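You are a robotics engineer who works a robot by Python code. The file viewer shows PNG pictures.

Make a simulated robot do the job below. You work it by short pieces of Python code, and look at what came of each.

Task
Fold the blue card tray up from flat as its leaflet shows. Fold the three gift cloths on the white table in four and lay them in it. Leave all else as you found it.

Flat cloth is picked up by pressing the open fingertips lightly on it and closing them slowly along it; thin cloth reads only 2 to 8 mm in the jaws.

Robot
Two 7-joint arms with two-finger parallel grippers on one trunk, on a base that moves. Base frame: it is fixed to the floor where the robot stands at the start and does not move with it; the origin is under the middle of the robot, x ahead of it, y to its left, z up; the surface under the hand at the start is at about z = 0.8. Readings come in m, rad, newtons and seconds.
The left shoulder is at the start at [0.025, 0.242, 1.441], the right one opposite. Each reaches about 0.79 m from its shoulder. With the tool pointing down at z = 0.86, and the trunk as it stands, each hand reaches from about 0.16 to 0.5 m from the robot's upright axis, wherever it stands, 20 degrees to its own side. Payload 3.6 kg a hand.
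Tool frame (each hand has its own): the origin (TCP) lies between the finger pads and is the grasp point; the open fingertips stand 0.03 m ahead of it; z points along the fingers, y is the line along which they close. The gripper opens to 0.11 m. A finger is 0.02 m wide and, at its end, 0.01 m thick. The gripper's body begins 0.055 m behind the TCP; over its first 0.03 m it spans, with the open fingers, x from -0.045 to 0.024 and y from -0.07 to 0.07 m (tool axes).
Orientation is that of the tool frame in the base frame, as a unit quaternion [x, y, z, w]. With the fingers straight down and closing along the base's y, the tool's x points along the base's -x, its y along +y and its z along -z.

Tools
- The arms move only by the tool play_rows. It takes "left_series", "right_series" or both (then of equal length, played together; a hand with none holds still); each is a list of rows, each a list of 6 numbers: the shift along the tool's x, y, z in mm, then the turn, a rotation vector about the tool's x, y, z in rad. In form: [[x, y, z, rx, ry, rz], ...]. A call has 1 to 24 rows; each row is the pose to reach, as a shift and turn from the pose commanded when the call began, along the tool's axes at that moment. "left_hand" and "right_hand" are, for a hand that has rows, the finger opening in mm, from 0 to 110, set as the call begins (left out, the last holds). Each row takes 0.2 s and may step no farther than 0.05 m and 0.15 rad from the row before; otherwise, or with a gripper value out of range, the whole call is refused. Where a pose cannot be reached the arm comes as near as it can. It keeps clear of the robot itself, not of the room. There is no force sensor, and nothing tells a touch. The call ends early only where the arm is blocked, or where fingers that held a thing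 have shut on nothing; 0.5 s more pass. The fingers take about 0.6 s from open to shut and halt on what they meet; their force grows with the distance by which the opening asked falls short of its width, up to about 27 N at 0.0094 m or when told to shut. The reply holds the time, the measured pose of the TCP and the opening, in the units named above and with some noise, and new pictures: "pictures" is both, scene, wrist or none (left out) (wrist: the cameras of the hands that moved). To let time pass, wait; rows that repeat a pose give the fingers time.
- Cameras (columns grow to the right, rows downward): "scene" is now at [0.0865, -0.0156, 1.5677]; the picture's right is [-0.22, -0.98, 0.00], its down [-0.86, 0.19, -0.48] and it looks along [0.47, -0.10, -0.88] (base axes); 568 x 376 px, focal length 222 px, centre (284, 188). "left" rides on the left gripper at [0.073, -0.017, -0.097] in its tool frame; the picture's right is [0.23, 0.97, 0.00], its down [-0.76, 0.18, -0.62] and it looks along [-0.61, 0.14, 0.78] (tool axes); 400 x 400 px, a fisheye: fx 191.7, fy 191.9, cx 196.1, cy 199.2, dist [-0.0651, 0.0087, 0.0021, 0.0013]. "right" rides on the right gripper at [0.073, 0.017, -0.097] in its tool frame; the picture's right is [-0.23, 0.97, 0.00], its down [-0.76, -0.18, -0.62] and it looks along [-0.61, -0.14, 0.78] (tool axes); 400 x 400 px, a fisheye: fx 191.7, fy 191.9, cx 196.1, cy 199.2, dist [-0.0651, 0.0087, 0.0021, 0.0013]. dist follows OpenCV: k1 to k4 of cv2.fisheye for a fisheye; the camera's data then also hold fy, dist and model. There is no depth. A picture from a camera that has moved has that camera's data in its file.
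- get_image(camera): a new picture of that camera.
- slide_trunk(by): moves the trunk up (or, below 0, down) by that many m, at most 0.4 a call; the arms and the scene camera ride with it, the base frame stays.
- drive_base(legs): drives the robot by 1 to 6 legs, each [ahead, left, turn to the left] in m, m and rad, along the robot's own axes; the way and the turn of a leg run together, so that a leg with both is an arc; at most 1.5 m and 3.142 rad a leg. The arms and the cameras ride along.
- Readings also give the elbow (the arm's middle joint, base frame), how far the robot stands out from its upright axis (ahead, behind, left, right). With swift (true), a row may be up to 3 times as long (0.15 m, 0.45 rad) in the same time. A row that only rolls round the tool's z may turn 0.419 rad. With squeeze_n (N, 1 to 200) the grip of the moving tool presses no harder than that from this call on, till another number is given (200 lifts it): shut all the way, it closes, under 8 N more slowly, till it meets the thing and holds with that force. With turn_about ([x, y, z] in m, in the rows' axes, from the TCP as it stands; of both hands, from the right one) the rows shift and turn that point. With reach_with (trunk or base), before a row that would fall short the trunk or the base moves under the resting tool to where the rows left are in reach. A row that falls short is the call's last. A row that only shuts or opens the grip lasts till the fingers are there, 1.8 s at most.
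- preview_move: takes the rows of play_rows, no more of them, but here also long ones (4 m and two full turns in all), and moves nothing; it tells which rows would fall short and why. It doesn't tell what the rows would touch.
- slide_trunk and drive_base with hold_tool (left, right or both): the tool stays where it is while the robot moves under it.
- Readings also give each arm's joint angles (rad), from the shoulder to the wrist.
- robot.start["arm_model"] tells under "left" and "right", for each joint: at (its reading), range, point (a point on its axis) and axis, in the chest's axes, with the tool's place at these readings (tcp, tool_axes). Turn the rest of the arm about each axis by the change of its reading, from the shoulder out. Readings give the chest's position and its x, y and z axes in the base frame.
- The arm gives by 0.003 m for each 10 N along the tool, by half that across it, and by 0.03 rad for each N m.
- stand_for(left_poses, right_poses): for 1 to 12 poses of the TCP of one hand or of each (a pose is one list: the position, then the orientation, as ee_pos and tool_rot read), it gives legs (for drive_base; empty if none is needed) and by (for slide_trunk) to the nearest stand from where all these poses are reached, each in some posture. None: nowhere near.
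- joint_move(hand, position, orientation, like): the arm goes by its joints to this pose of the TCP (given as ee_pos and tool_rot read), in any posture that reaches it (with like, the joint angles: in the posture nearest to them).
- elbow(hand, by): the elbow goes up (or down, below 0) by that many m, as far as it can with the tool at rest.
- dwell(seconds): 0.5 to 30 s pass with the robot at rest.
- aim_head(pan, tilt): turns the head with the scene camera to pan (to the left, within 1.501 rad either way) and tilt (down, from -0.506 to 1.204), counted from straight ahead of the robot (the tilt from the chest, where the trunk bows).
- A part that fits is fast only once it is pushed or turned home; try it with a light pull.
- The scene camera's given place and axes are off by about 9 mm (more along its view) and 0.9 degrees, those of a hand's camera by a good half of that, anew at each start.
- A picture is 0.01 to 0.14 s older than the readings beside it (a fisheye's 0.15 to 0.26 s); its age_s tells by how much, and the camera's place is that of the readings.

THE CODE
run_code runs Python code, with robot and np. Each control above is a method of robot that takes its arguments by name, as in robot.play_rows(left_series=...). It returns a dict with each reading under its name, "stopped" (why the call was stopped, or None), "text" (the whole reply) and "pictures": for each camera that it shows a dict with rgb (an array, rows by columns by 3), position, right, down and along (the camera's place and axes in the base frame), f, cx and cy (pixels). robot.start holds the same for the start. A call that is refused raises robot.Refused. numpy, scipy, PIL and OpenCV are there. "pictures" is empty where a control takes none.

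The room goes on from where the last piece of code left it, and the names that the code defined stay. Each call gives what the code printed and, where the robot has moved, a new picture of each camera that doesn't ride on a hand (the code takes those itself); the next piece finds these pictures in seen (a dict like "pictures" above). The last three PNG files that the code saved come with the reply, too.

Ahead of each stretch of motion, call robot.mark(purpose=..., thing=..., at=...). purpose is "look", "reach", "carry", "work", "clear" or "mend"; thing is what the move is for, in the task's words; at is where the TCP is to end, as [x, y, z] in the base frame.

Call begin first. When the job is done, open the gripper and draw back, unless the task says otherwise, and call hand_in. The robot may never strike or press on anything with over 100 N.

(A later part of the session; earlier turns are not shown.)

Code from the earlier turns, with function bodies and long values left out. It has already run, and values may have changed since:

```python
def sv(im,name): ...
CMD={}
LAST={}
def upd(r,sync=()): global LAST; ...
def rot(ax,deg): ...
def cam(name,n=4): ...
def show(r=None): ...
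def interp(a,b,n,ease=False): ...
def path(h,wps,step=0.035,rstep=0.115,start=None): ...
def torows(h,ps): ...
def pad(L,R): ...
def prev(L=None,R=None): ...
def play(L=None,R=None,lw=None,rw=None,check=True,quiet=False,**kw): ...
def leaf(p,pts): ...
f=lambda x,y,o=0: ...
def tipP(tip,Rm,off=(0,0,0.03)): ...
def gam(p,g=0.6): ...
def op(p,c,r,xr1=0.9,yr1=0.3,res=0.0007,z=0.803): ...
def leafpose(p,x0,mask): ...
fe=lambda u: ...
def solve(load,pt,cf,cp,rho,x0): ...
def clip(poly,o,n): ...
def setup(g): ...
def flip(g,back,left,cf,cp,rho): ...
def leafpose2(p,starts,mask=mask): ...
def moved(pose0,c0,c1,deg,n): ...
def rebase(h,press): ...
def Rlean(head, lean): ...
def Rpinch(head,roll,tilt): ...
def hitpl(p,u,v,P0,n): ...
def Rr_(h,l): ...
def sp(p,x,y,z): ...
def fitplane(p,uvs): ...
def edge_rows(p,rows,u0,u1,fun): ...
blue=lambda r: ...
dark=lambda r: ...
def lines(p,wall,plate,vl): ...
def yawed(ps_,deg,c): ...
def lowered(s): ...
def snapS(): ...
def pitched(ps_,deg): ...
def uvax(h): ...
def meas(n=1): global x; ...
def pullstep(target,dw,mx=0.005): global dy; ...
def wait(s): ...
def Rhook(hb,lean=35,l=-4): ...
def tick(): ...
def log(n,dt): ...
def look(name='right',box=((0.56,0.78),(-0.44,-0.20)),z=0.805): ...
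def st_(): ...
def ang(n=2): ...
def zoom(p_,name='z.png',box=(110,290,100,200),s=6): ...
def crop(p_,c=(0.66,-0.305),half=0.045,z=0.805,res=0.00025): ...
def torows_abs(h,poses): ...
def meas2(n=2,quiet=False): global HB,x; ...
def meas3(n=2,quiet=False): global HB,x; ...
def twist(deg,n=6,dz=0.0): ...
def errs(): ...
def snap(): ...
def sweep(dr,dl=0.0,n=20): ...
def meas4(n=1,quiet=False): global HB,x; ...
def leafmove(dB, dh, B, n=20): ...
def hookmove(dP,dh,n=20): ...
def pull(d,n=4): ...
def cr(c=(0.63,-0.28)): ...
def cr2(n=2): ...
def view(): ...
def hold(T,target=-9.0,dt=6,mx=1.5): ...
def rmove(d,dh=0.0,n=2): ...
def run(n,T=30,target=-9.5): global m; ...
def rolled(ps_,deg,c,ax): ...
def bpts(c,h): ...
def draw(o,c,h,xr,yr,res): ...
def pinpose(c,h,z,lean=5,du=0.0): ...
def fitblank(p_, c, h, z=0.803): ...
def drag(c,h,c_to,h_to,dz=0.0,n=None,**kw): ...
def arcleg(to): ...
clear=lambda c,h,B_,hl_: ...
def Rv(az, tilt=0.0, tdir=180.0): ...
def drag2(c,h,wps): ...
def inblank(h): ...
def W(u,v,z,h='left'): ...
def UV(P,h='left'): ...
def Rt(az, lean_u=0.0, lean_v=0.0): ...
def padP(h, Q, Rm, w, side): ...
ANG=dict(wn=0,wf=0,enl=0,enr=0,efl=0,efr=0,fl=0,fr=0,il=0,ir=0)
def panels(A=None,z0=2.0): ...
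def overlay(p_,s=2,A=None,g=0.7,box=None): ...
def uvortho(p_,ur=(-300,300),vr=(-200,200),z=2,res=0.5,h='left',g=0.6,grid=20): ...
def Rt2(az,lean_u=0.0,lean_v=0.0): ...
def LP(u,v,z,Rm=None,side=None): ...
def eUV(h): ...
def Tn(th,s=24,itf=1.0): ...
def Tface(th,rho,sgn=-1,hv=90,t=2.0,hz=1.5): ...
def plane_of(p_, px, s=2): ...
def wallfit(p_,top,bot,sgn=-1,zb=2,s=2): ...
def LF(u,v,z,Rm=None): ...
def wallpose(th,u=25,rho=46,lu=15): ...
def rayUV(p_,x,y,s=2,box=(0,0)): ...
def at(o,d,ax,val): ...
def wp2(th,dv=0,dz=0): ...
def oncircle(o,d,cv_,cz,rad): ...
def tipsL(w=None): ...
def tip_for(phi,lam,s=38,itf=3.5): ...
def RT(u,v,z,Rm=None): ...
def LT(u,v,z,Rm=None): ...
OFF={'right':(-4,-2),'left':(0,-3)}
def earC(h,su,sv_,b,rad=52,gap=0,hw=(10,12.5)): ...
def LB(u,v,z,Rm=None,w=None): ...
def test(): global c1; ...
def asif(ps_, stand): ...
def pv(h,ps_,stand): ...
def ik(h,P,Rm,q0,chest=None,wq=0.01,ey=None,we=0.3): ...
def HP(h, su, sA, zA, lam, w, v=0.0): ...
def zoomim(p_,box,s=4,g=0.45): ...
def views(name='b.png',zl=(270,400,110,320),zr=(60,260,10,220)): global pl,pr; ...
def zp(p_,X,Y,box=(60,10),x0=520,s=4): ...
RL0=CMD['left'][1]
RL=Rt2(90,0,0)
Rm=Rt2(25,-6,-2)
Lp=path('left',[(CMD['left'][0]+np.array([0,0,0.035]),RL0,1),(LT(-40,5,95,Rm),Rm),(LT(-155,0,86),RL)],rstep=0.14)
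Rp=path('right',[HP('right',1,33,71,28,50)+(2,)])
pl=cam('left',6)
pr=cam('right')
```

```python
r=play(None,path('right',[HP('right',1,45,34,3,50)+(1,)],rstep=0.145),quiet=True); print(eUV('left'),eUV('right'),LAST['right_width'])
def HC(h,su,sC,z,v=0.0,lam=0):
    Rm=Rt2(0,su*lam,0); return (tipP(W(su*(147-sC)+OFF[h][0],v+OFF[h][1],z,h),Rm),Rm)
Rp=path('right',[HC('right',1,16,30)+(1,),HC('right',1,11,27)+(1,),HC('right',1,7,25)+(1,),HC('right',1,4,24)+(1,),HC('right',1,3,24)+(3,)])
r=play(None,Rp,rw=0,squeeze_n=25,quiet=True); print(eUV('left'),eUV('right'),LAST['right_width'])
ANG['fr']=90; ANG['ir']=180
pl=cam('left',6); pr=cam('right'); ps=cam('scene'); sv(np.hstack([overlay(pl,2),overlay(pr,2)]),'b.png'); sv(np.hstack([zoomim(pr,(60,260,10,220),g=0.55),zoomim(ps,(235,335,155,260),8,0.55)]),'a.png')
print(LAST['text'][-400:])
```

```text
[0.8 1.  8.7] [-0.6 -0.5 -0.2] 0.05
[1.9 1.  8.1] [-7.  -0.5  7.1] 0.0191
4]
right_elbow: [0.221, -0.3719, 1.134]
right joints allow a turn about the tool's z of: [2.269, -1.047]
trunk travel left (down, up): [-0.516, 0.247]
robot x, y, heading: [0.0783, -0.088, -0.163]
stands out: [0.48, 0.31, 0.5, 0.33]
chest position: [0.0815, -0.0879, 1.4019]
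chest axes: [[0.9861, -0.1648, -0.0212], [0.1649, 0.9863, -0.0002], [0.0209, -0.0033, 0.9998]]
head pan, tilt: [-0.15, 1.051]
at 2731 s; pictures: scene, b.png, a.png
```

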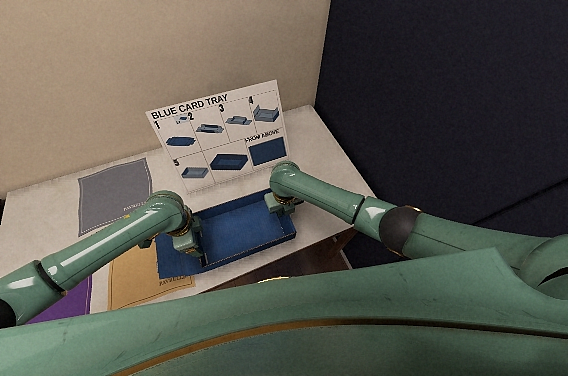

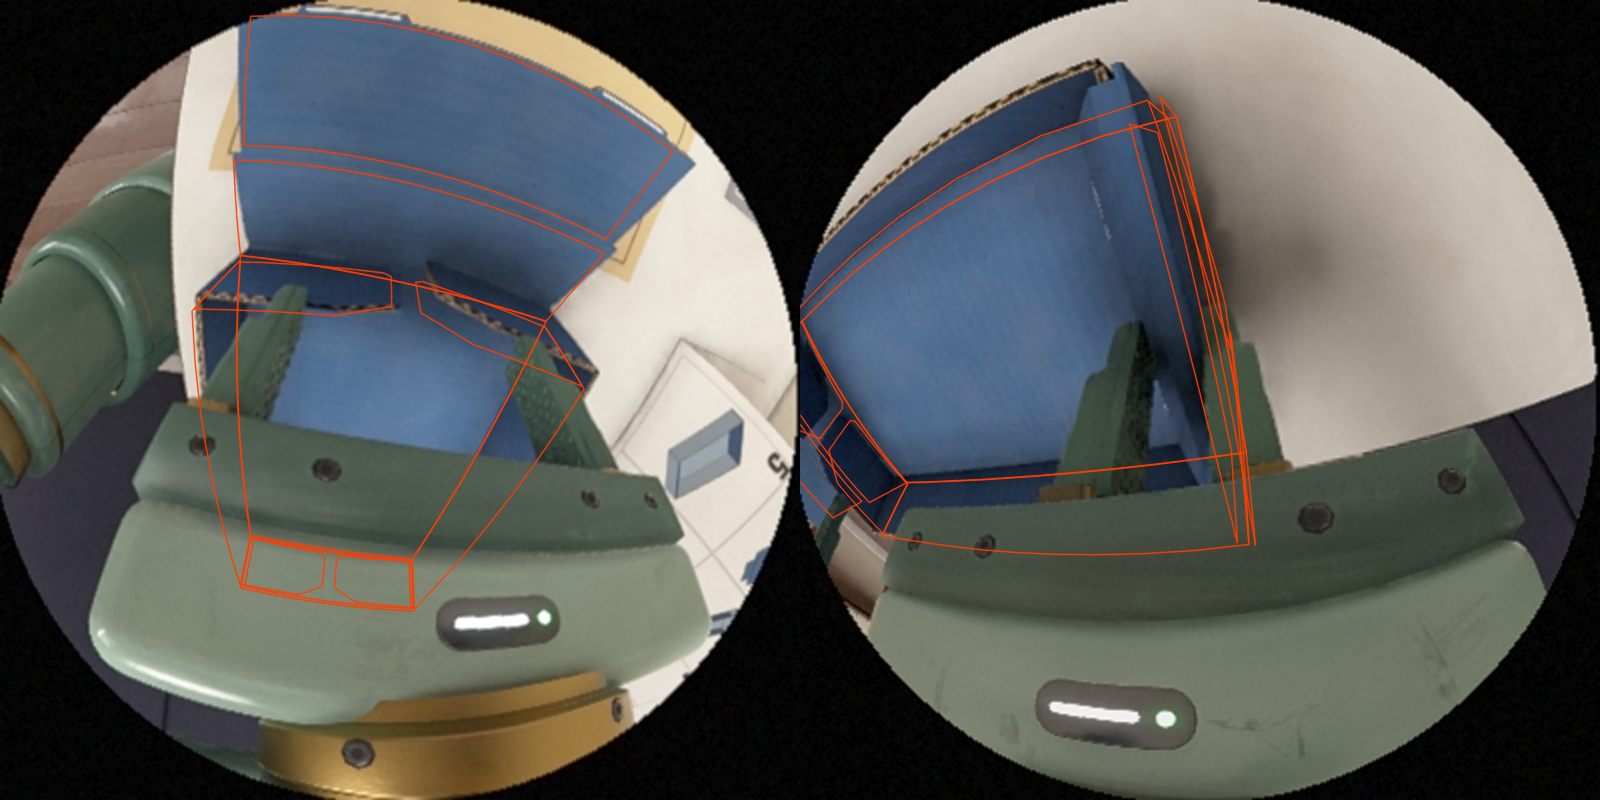

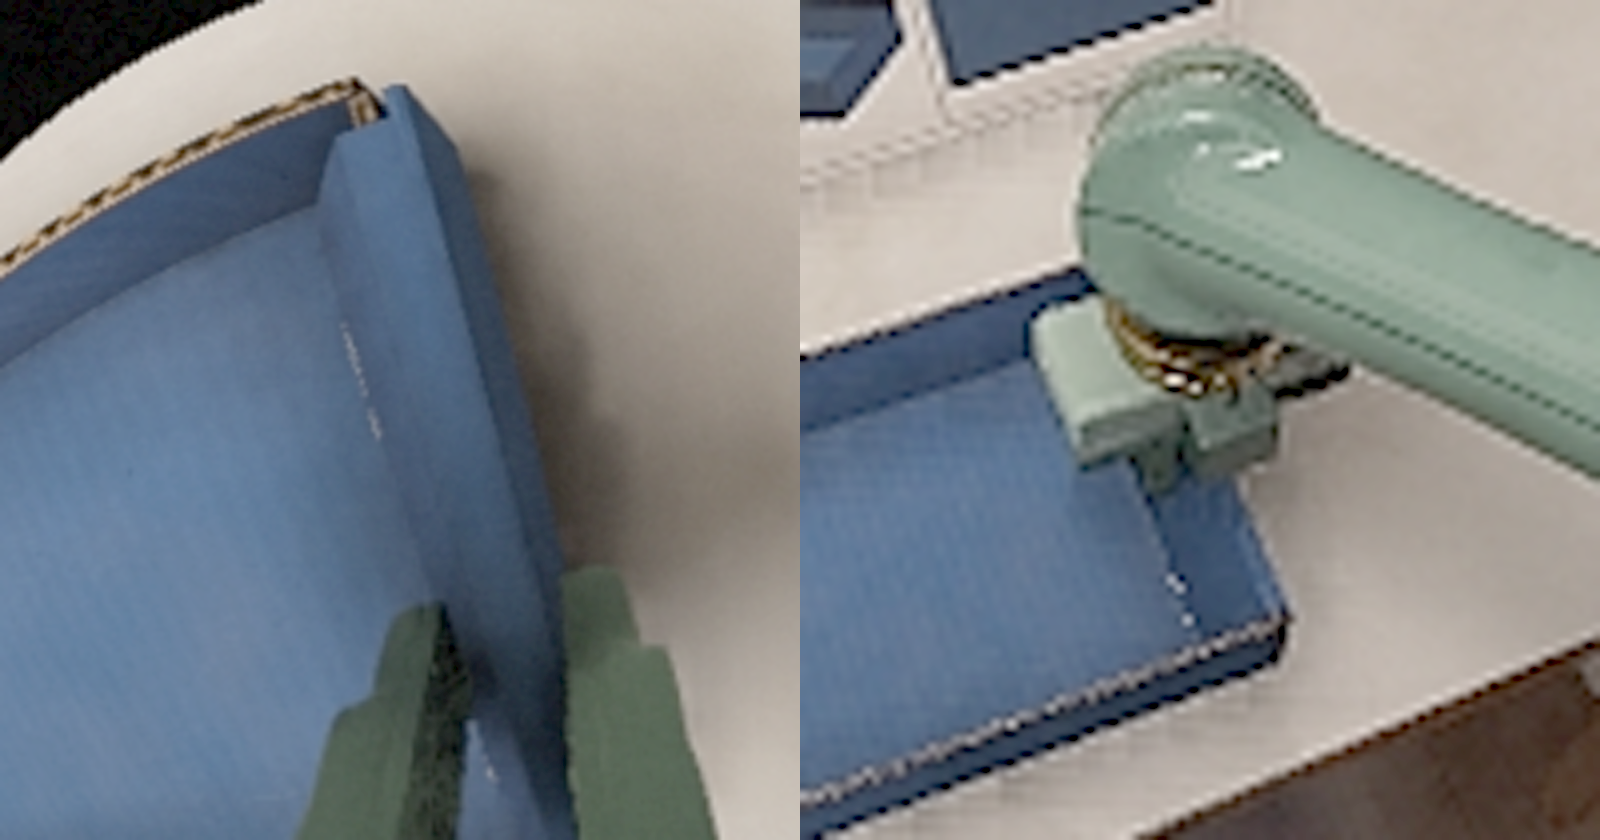

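```python
r=play(None,path('right',[HC('right',1,6,30)+(1,),HC('right',1,6.5,34)+(2,)]),quiet=True); print(eUV('left'),eUV('right'),LAST['right_width'])
pl=cam('left',6); pr=cam('right'); ps=cam('scene'); sv(np.hstack([overlay(pl,2),overlay(pr,2)]),'b.png'); sv(np.hstack([zoomim(pr,(60,260,10,220),g=0.55),zoomim(ps,(235,335,155,260),8,0.55)]),'a.png')
```

```text
[1.4 1.  8. ] [-4.1 -0.8  0.2] 0.0188
at 2731 s; pictures: scene, b.png, a.png
```

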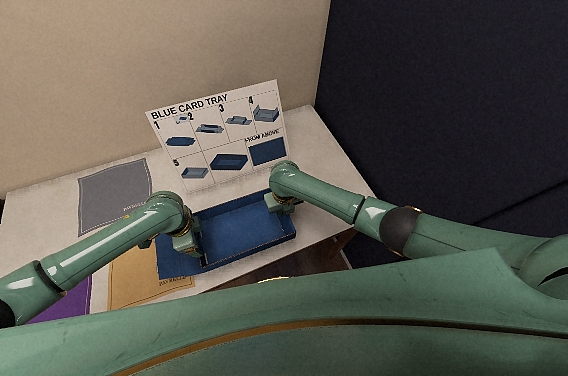

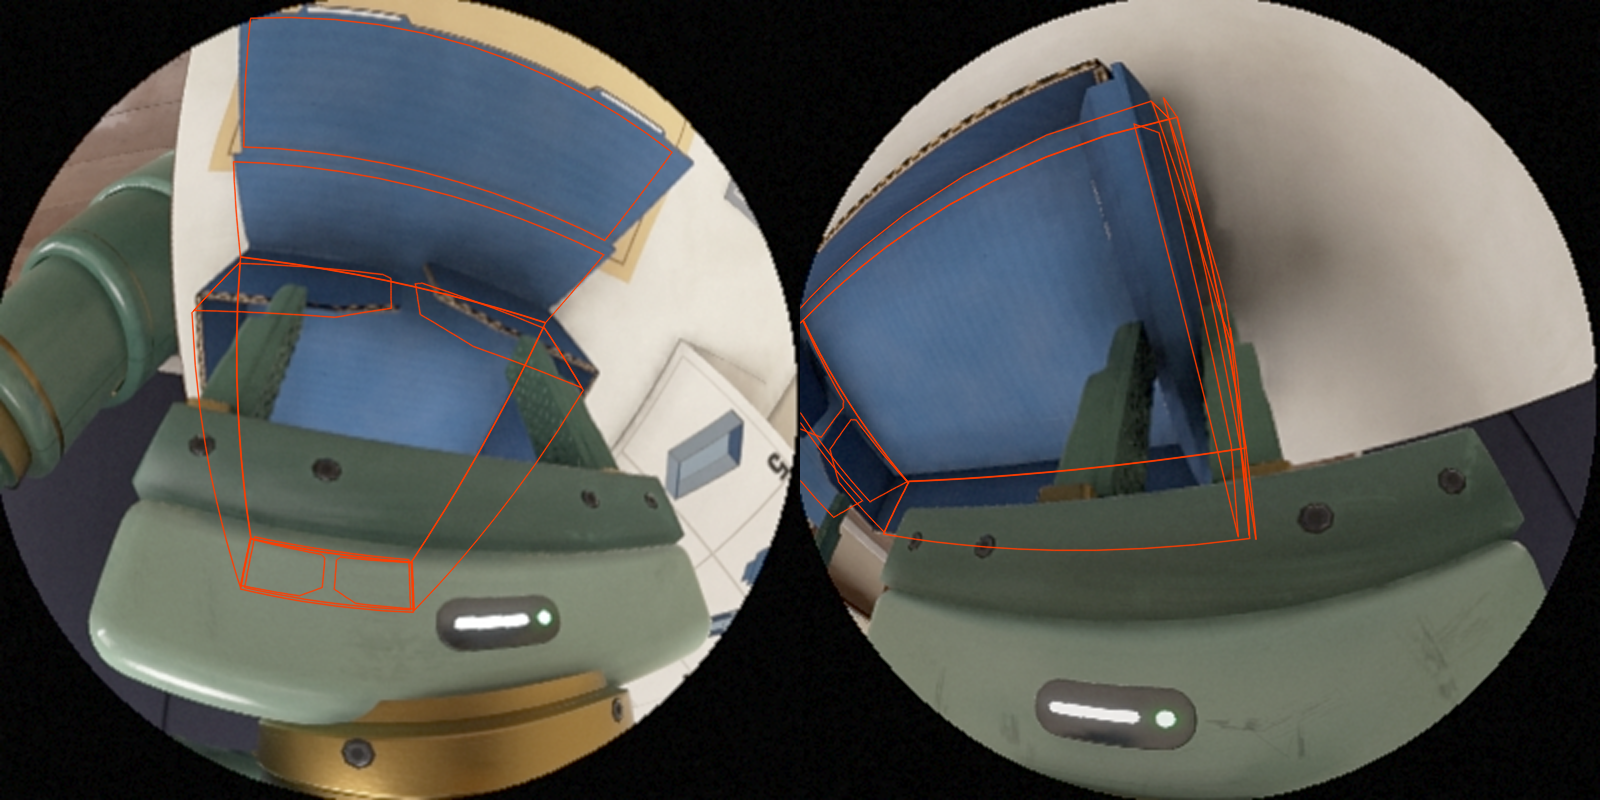

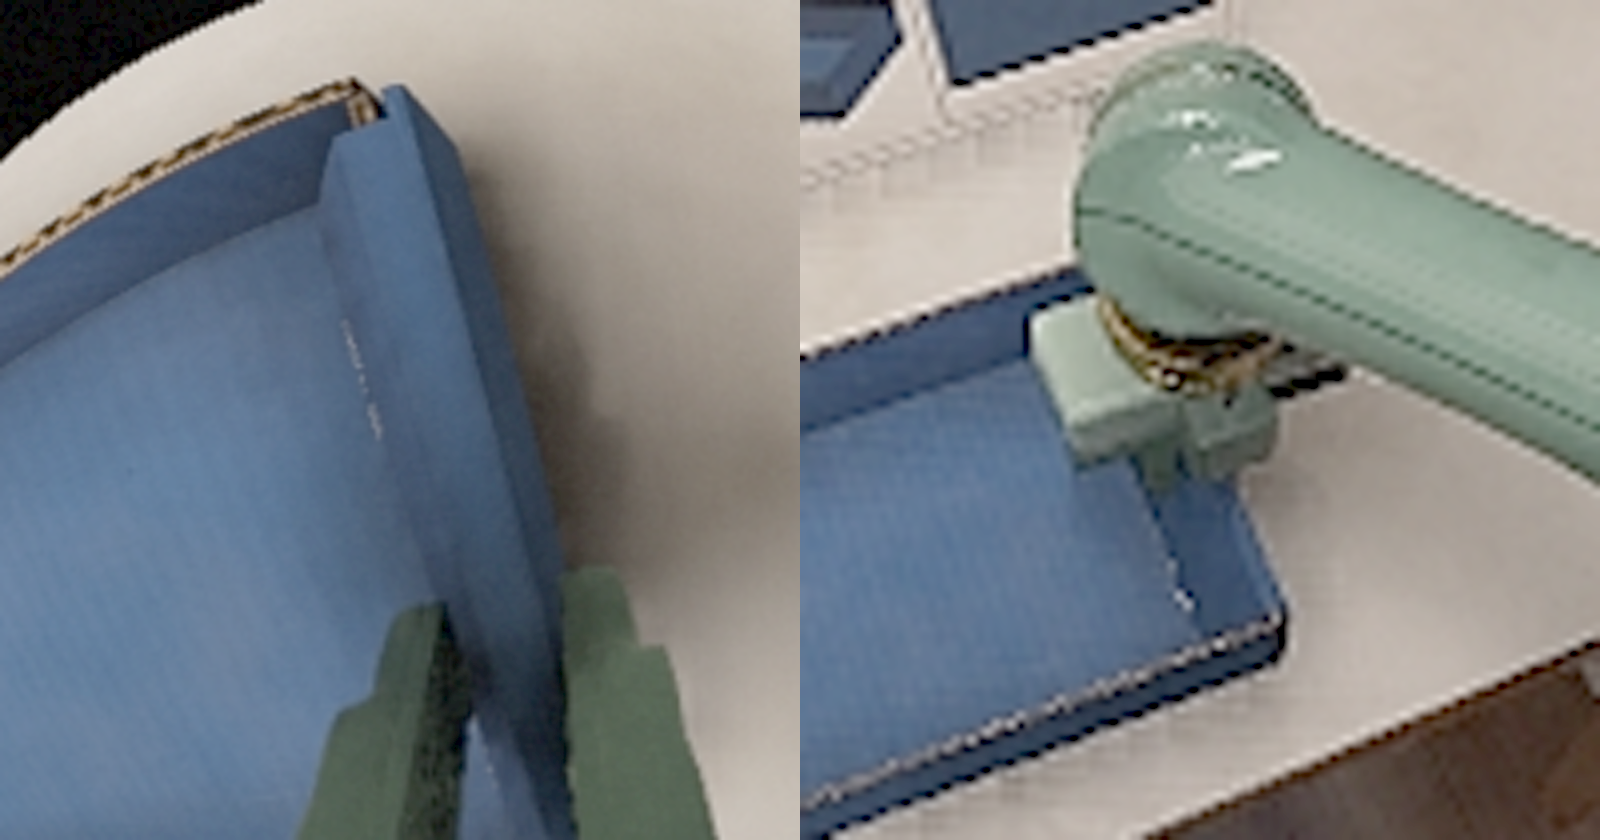

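```python
r=play(None,path('right',[HC('right',1,6.5,33,lam=4)+(1,),HC('right',1,6,33,lam=8)+(2,)]),squeeze_n=200,rw=0,quiet=True); print(eUV('left'),eUV('right'),LAST['right_width'])
pl=cam('left',6); pr=cam('right'); ps=cam('scene'); sv(np.hstack([overlay(pl,2),overlay(pr,2)]),'b.png'); sv(np.hstack([zoomim(pr,(60,260,10,220),g=0.55),zoomim(ps,(235,335,155,260),8,0.55)]),'a.png')
```

```text
[2.4 1.1 8. ] [-1.6 -0.5 -0.7] 0.0139
at 2733 s; pictures: scene, b.png, a.png
```

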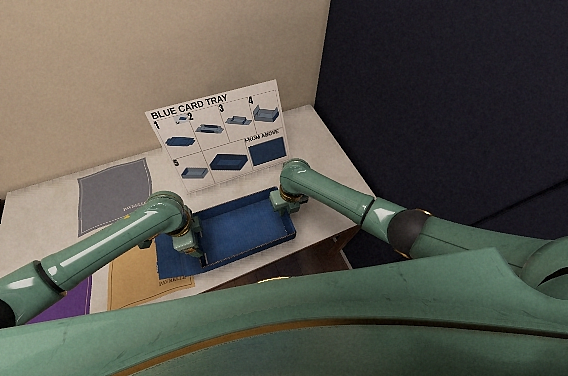

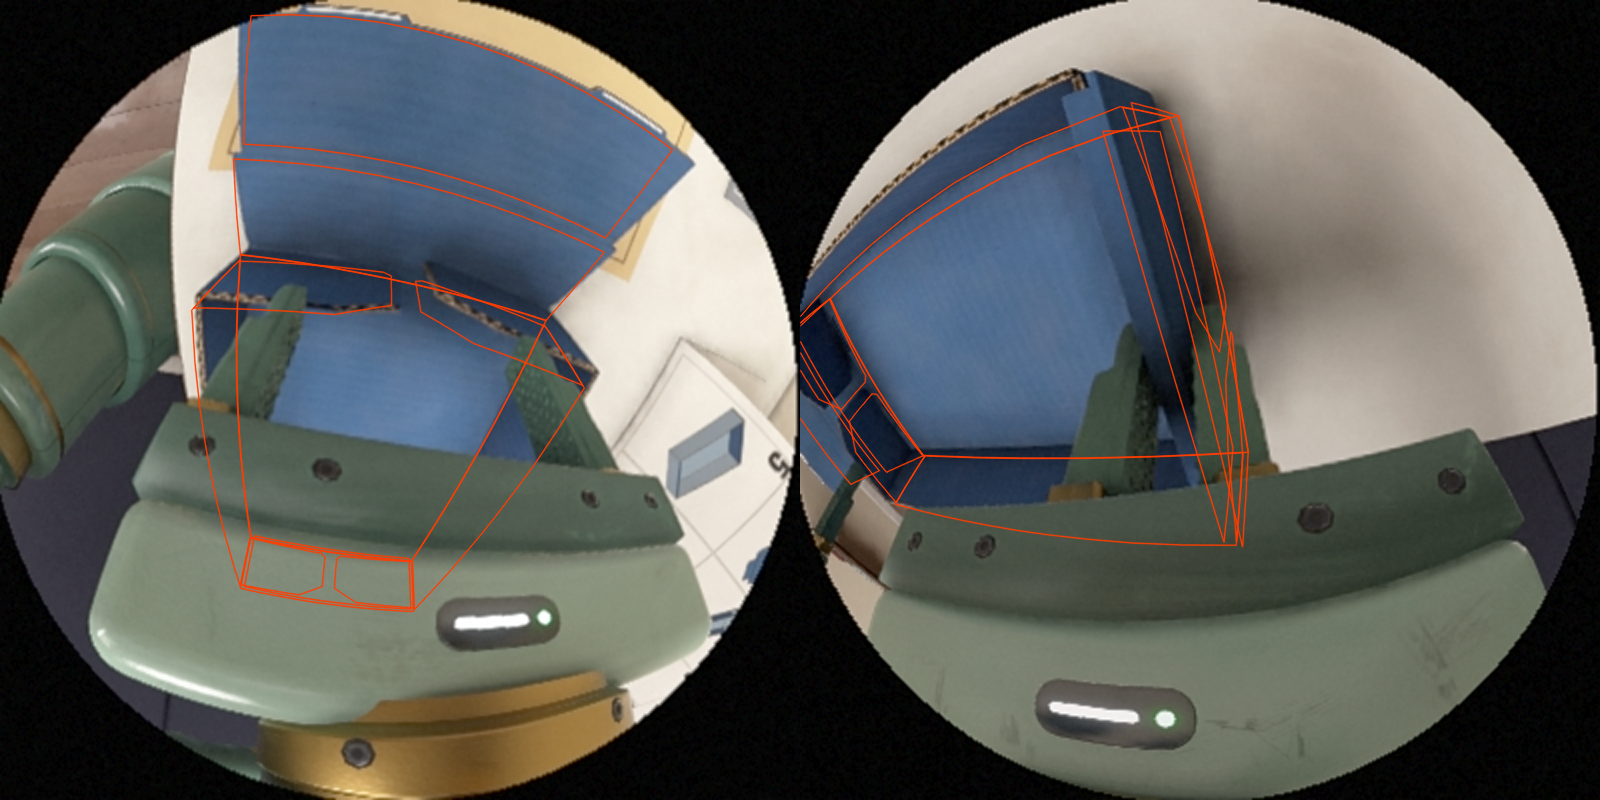

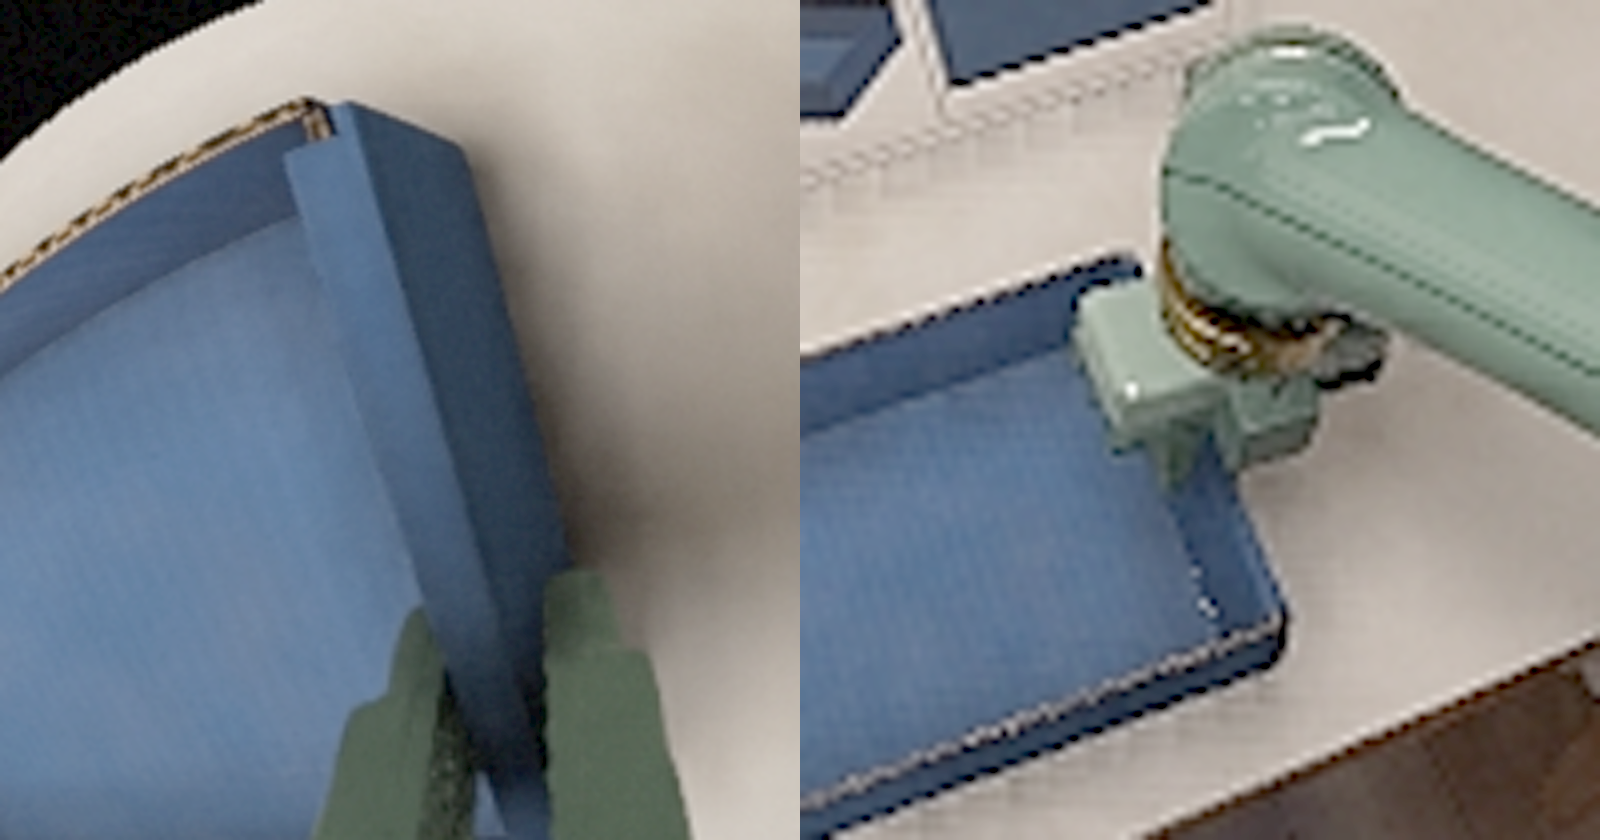

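```python
r=play(None,path('right',[HC('right',1,10,33,lam=4)+(1,),HC('right',1,12,28)+(1,),HC('right',1,12.5,18)+(1,),HC('right',1,12.5,10)+(1,)]),rw=23,quiet=True); print(eUV('left'),eUV('right'),LAST['right_width'])
if eUV('right')[2]<3:
    r=play(None,path('right',[HC('right',1,9,10)+(1,),HC('right',1,7,10)+(3,)]),rw=0,quiet=True); print(eUV('left'),eUV('right'),LAST['right_width'])
pl=cam('left',6); pr=cam('right'); ps=cam('scene'); sv(np.hstack([overlay(pl,2),overlay(pr,2)]),'b.png'); sv(np.hstack([zoomim(pr,(60,260,10,220),g=0.55),zoomim(ps,(235,335,155,260),8,0.55)]),'a.png')
```

```text
[2.4 1.1 8. ] [0.1 0.3 1.7] 0.0241
[2.2 1.1 8. ] [1.6 0.2 1.6] 0.0089
at 2735 s; pictures: scene, b.png, a.png
```

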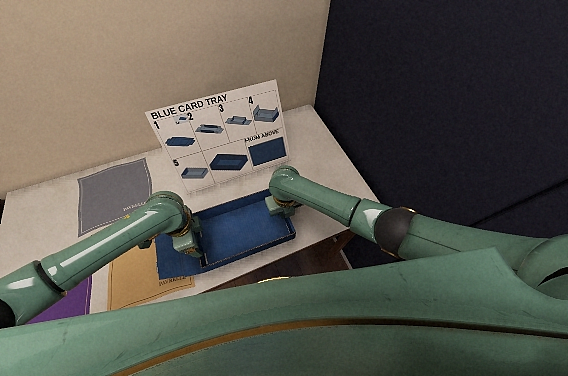

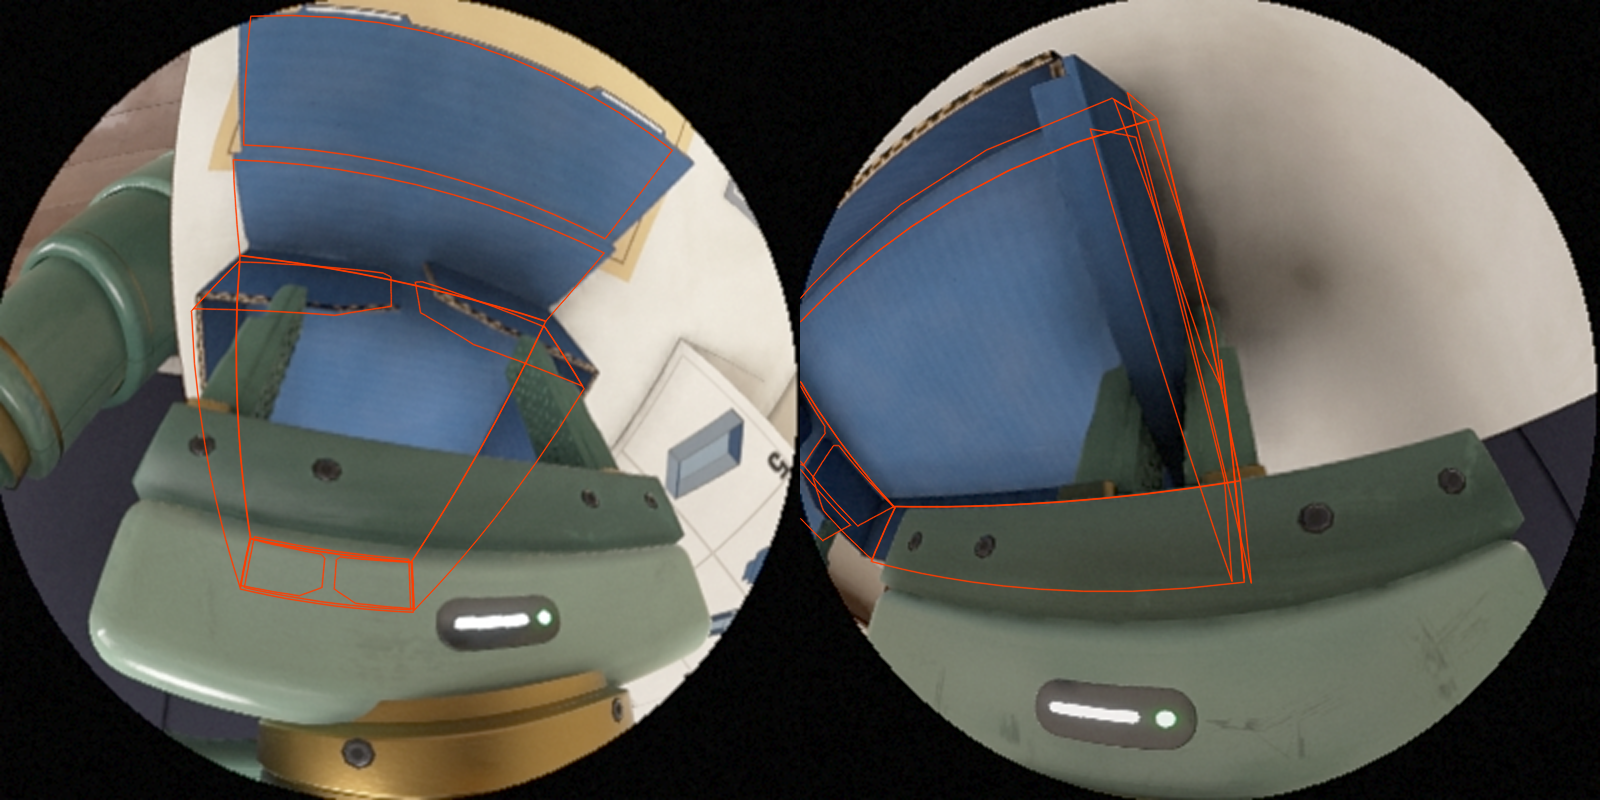

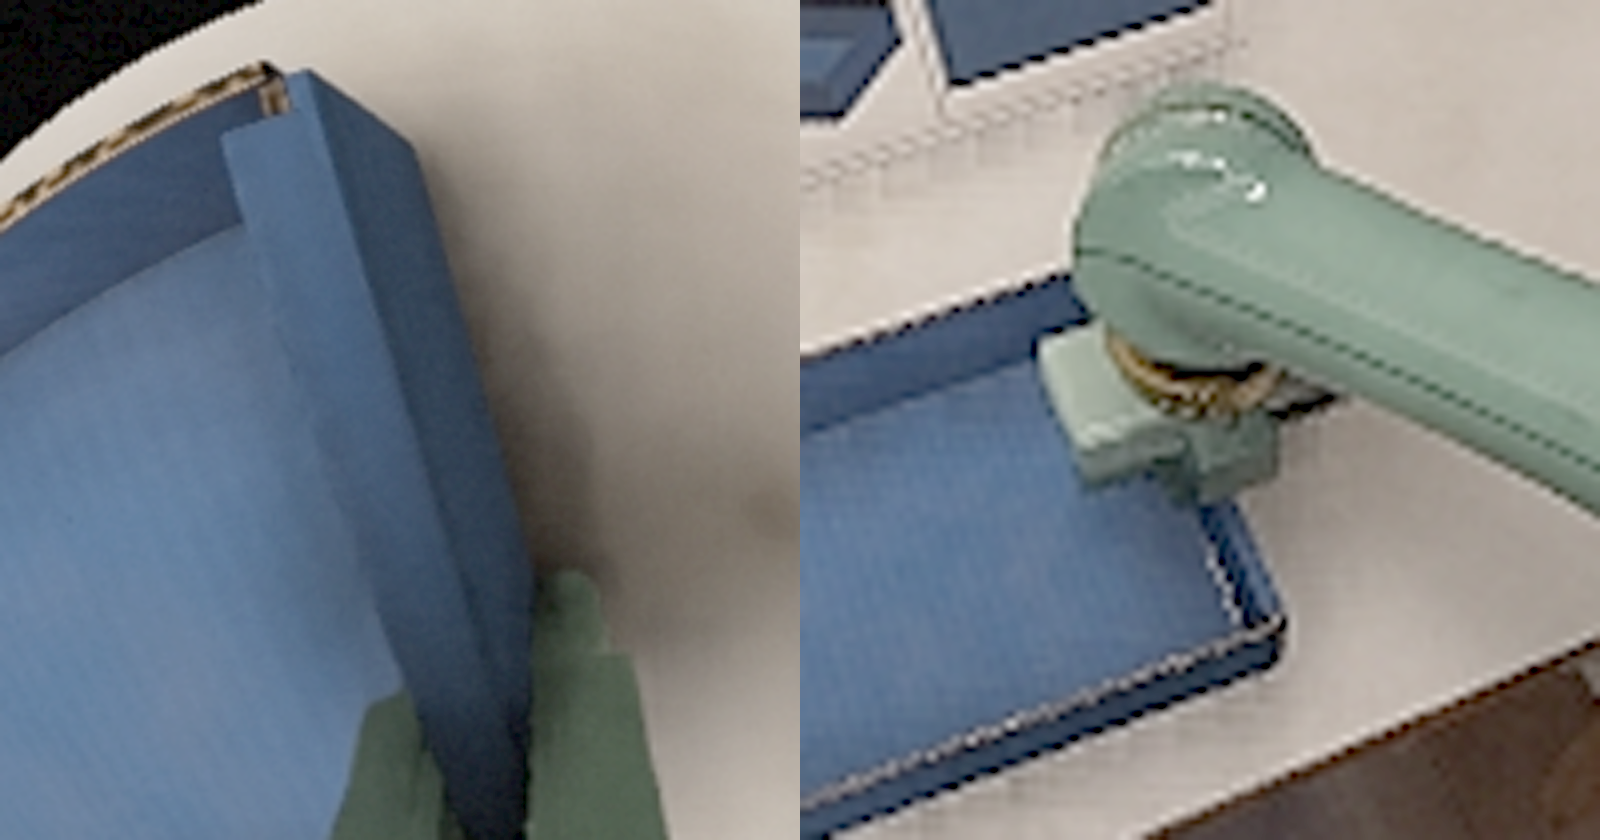

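```python
r=play(None,path('right',[HC('right',1,6,5,lam=-2)+(2,)]),quiet=True); print(eUV('left'),eUV('right'),LAST['right_width'])
r=play(None,path('right',[HC('right',1,6.5,6,lam=-1)+(2,)]),rw=13,quiet=True); print(eUV('left'),eUV('right'),LAST['right_width'])
r=play(None,path('right',[HC('right',1,9.5,11,lam=0)+(2,)]),rw=20,quiet=True); print(eUV('left'),eUV('right'),LAST['right_width'])
pl=cam('left',6); pr=cam('right'); ps=cam('scene'); sv(np.hstack([overlay(pl,2),overlay(pr,2)]),'b.png'); sv(np.hstack([zoomim(pr,(60,260,10,220),g=0.55),zoomim(ps,(235,335,155,260),8,0.55)]),'a.png')
```

```text
[2.2 1.1 8. ] [1.6 0.2 6.5] 0.0089
[1.9 1.1 8. ] [ 0.1 -0.2 -0.5] 0.0136
[2.2 1.2 8. ] [-0.  -0.1 -0.2] 0.0196
at 2738 s; pictures: scene, b.png, a.png
```

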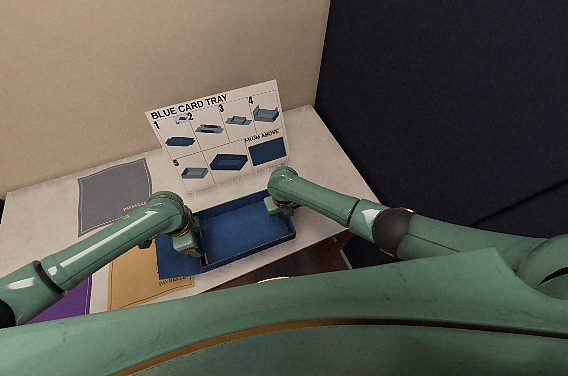

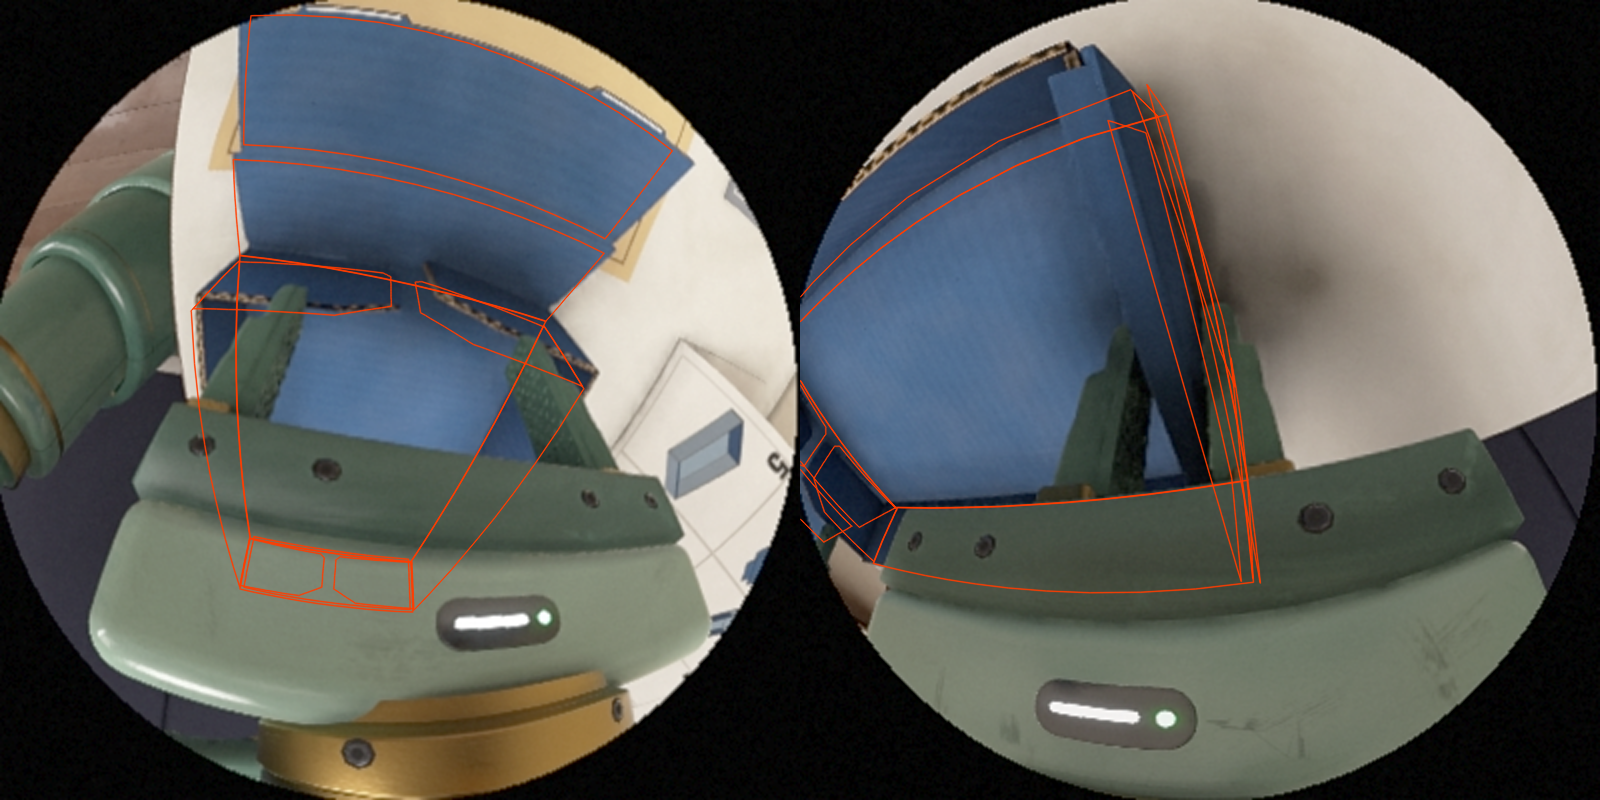

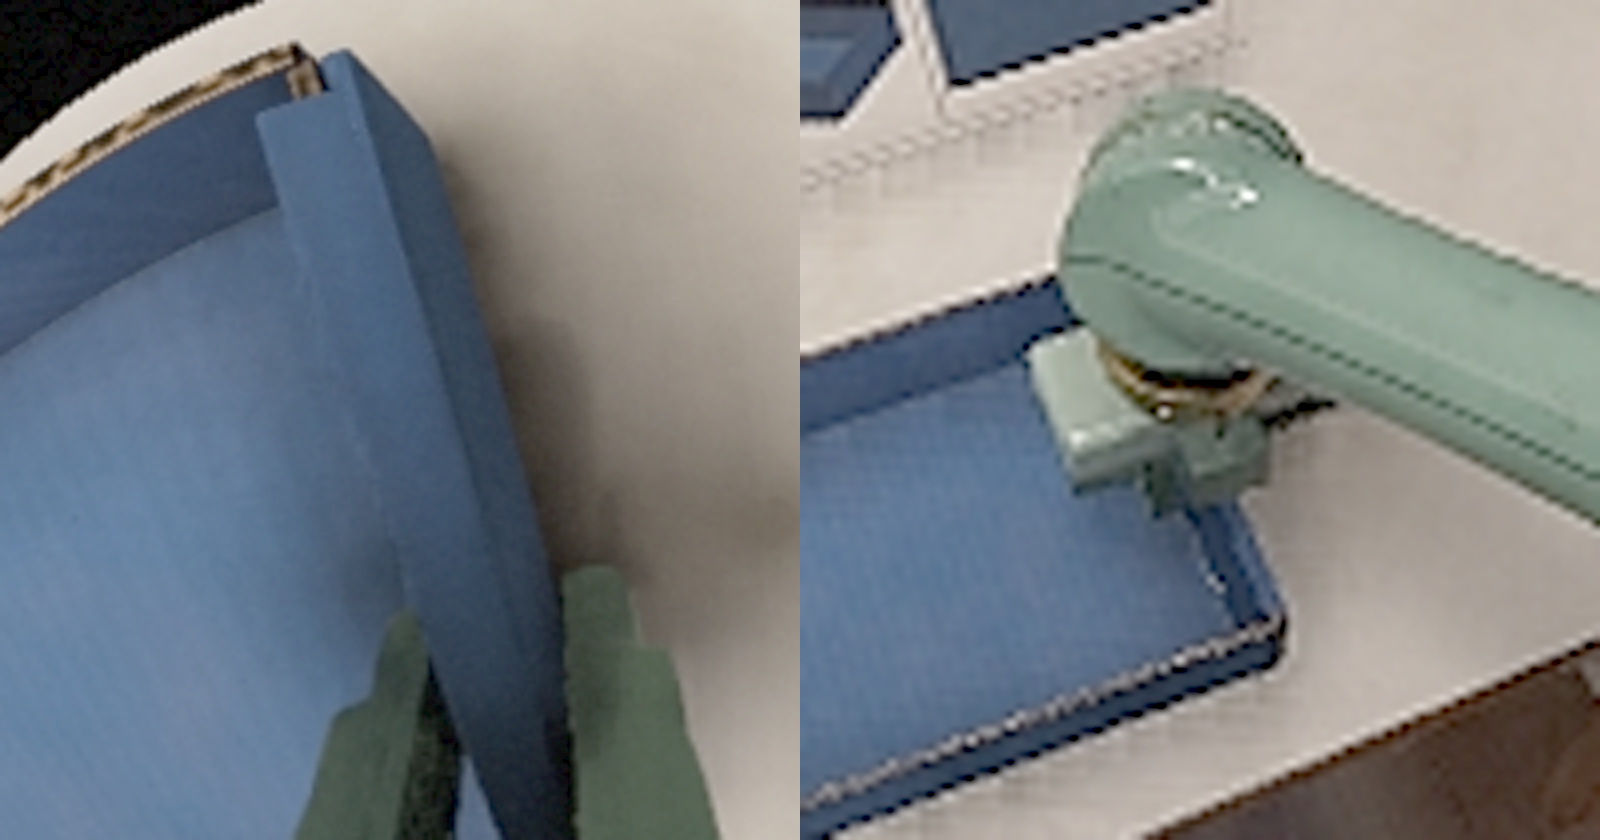

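```python
def HV(h,su,sC,z,v,lv,lam=0):
    Rm=Rt2(0,su*lam,lv); return (tipP(W(su*(147-sC)+OFF[h][0],v+OFF[h][1],z,h),Rm),Rm)
Rp=path('right',[HV('right',1,10,15,12,-8),HV('right',1,10,19,24,-16),HV('right',1,10,21,34,-23),HV('right',1,10,21,42,-30)],rstep=0.145)
print(prev(None,Rp))
robot.mark(purpose='work',thing='blue card tray, right inner wall',at=list(Rp[-1][0]))
r=play(None,Rp,quiet=True); print(eUV('left'),eUV('right'),LAST['right_width'])
r=play(None,path('right',[HV('right',1,6,21,42,-30)+(4,)]),rw=0,squeeze_n=10,quiet=True); print(eUV('left'),eUV('right'),LAST['right_width'])
pl=cam('left',6); pr=cam('right'); ps=cam('scene'); sv(np.hstack([overlay(pl,2),overlay(pr,2)]),'b.png'); sv(np.hstack([zoomim(pr,(60,260,10,220),g=0.55),zoomim(ps,(235,335,155,260),8,0.55)]),'a.png')
```

```text
every row is in reach
[2.2 1.2 8. ] [-0.4 -0.  -0.2] 0.0196
[2.  1.2 8. ] [-0.9  0.3  0.7] 0.0096
at 2740 s; pictures: scene, b.png, a.png
```

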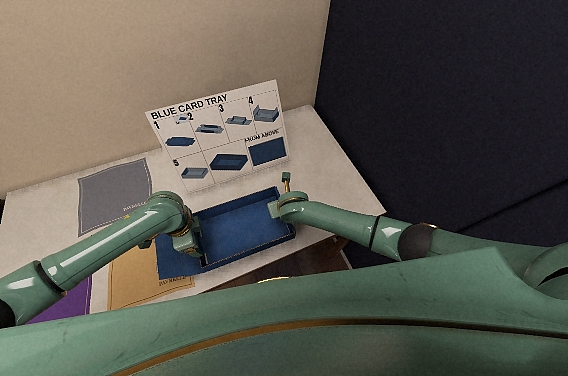

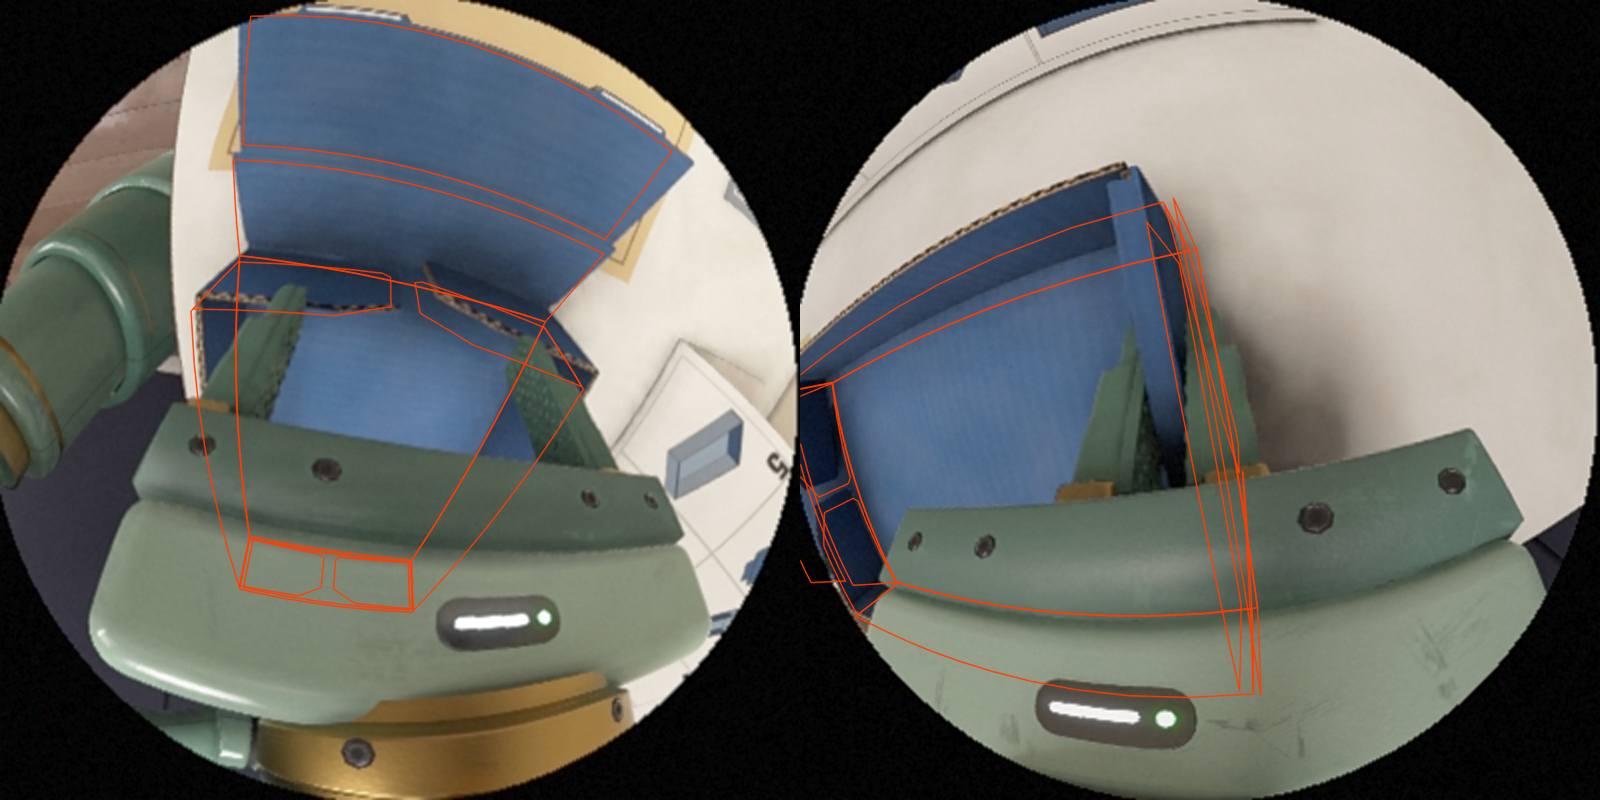

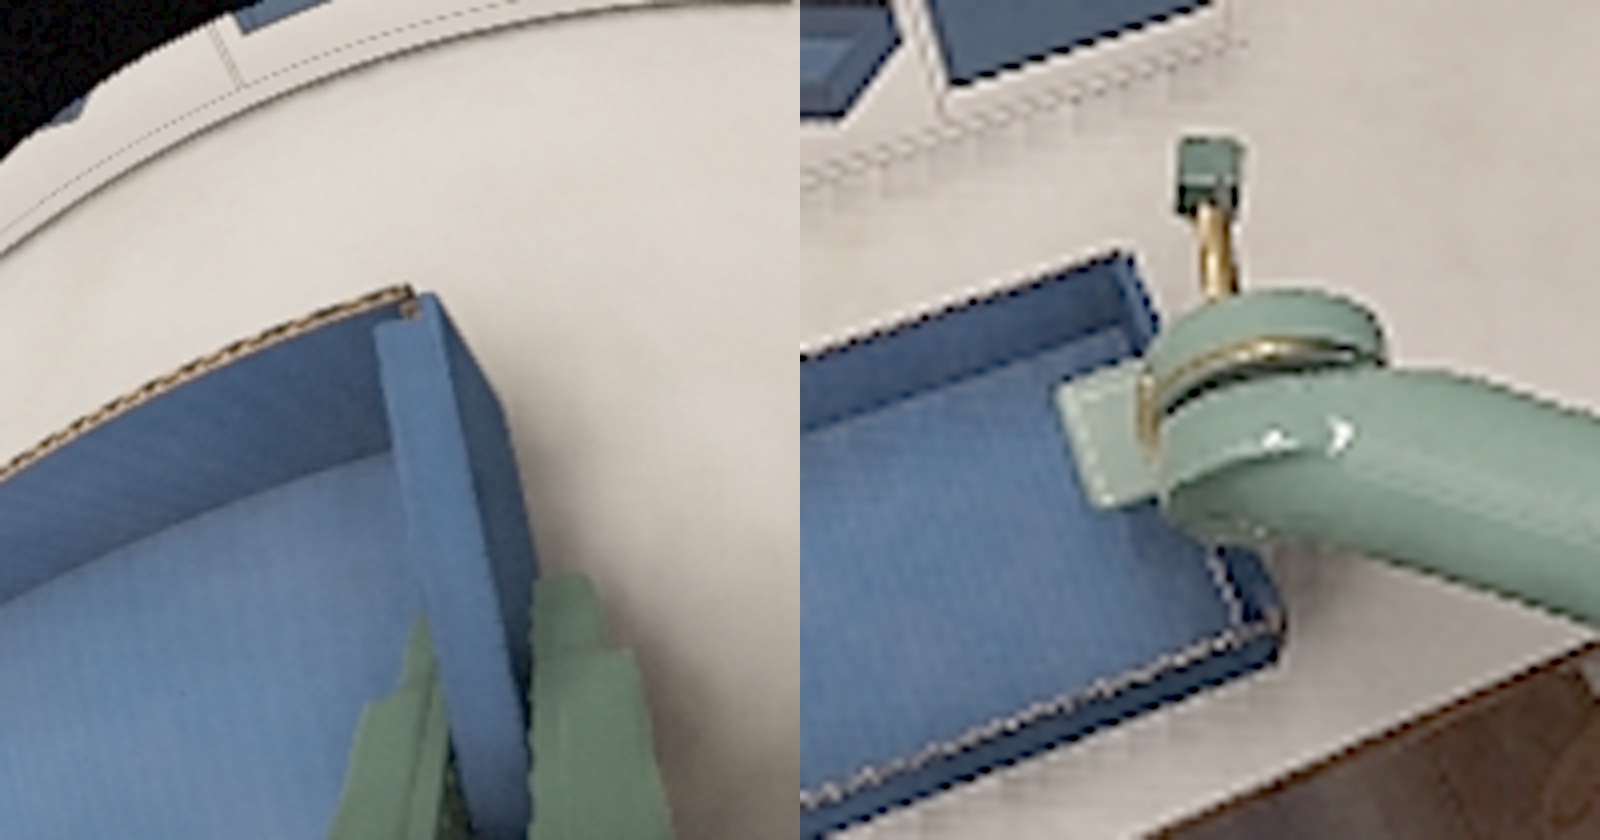

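```python
for z in (13,8,4):
    r=play(None,path('right',[HV('right',1,6,z,42,-30)+(2,)]),squeeze_n=6,rw=0,quiet=True); e=eUV('right'); print(z,'actual z',z+e[2],eUV('left'),e,LAST['right_width'])
    if e[2]>9: break
pl=cam('left',6); pr=cam('right'); ps=cam('scene'); sv(np.hstack([zoomim(pr,(60,260,10,220),g=0.55),zoomim(ps,(235,335,155,260),8,0.55)]),'a.png')
```

```text
13 actual z 18.9 [2.2 1.2 8. ] [-0.4  0.4  5.9] 0.0096
8 actual z 14.1 [2.1 1.2 8. ] [-0.2  1.   6.1] 0.0096
4 actual z 10.2 [2.2 1.2 8. ] [-0.1  1.3  6.2] 0.0095
at 2742 s; pictures: scene, a.png
```

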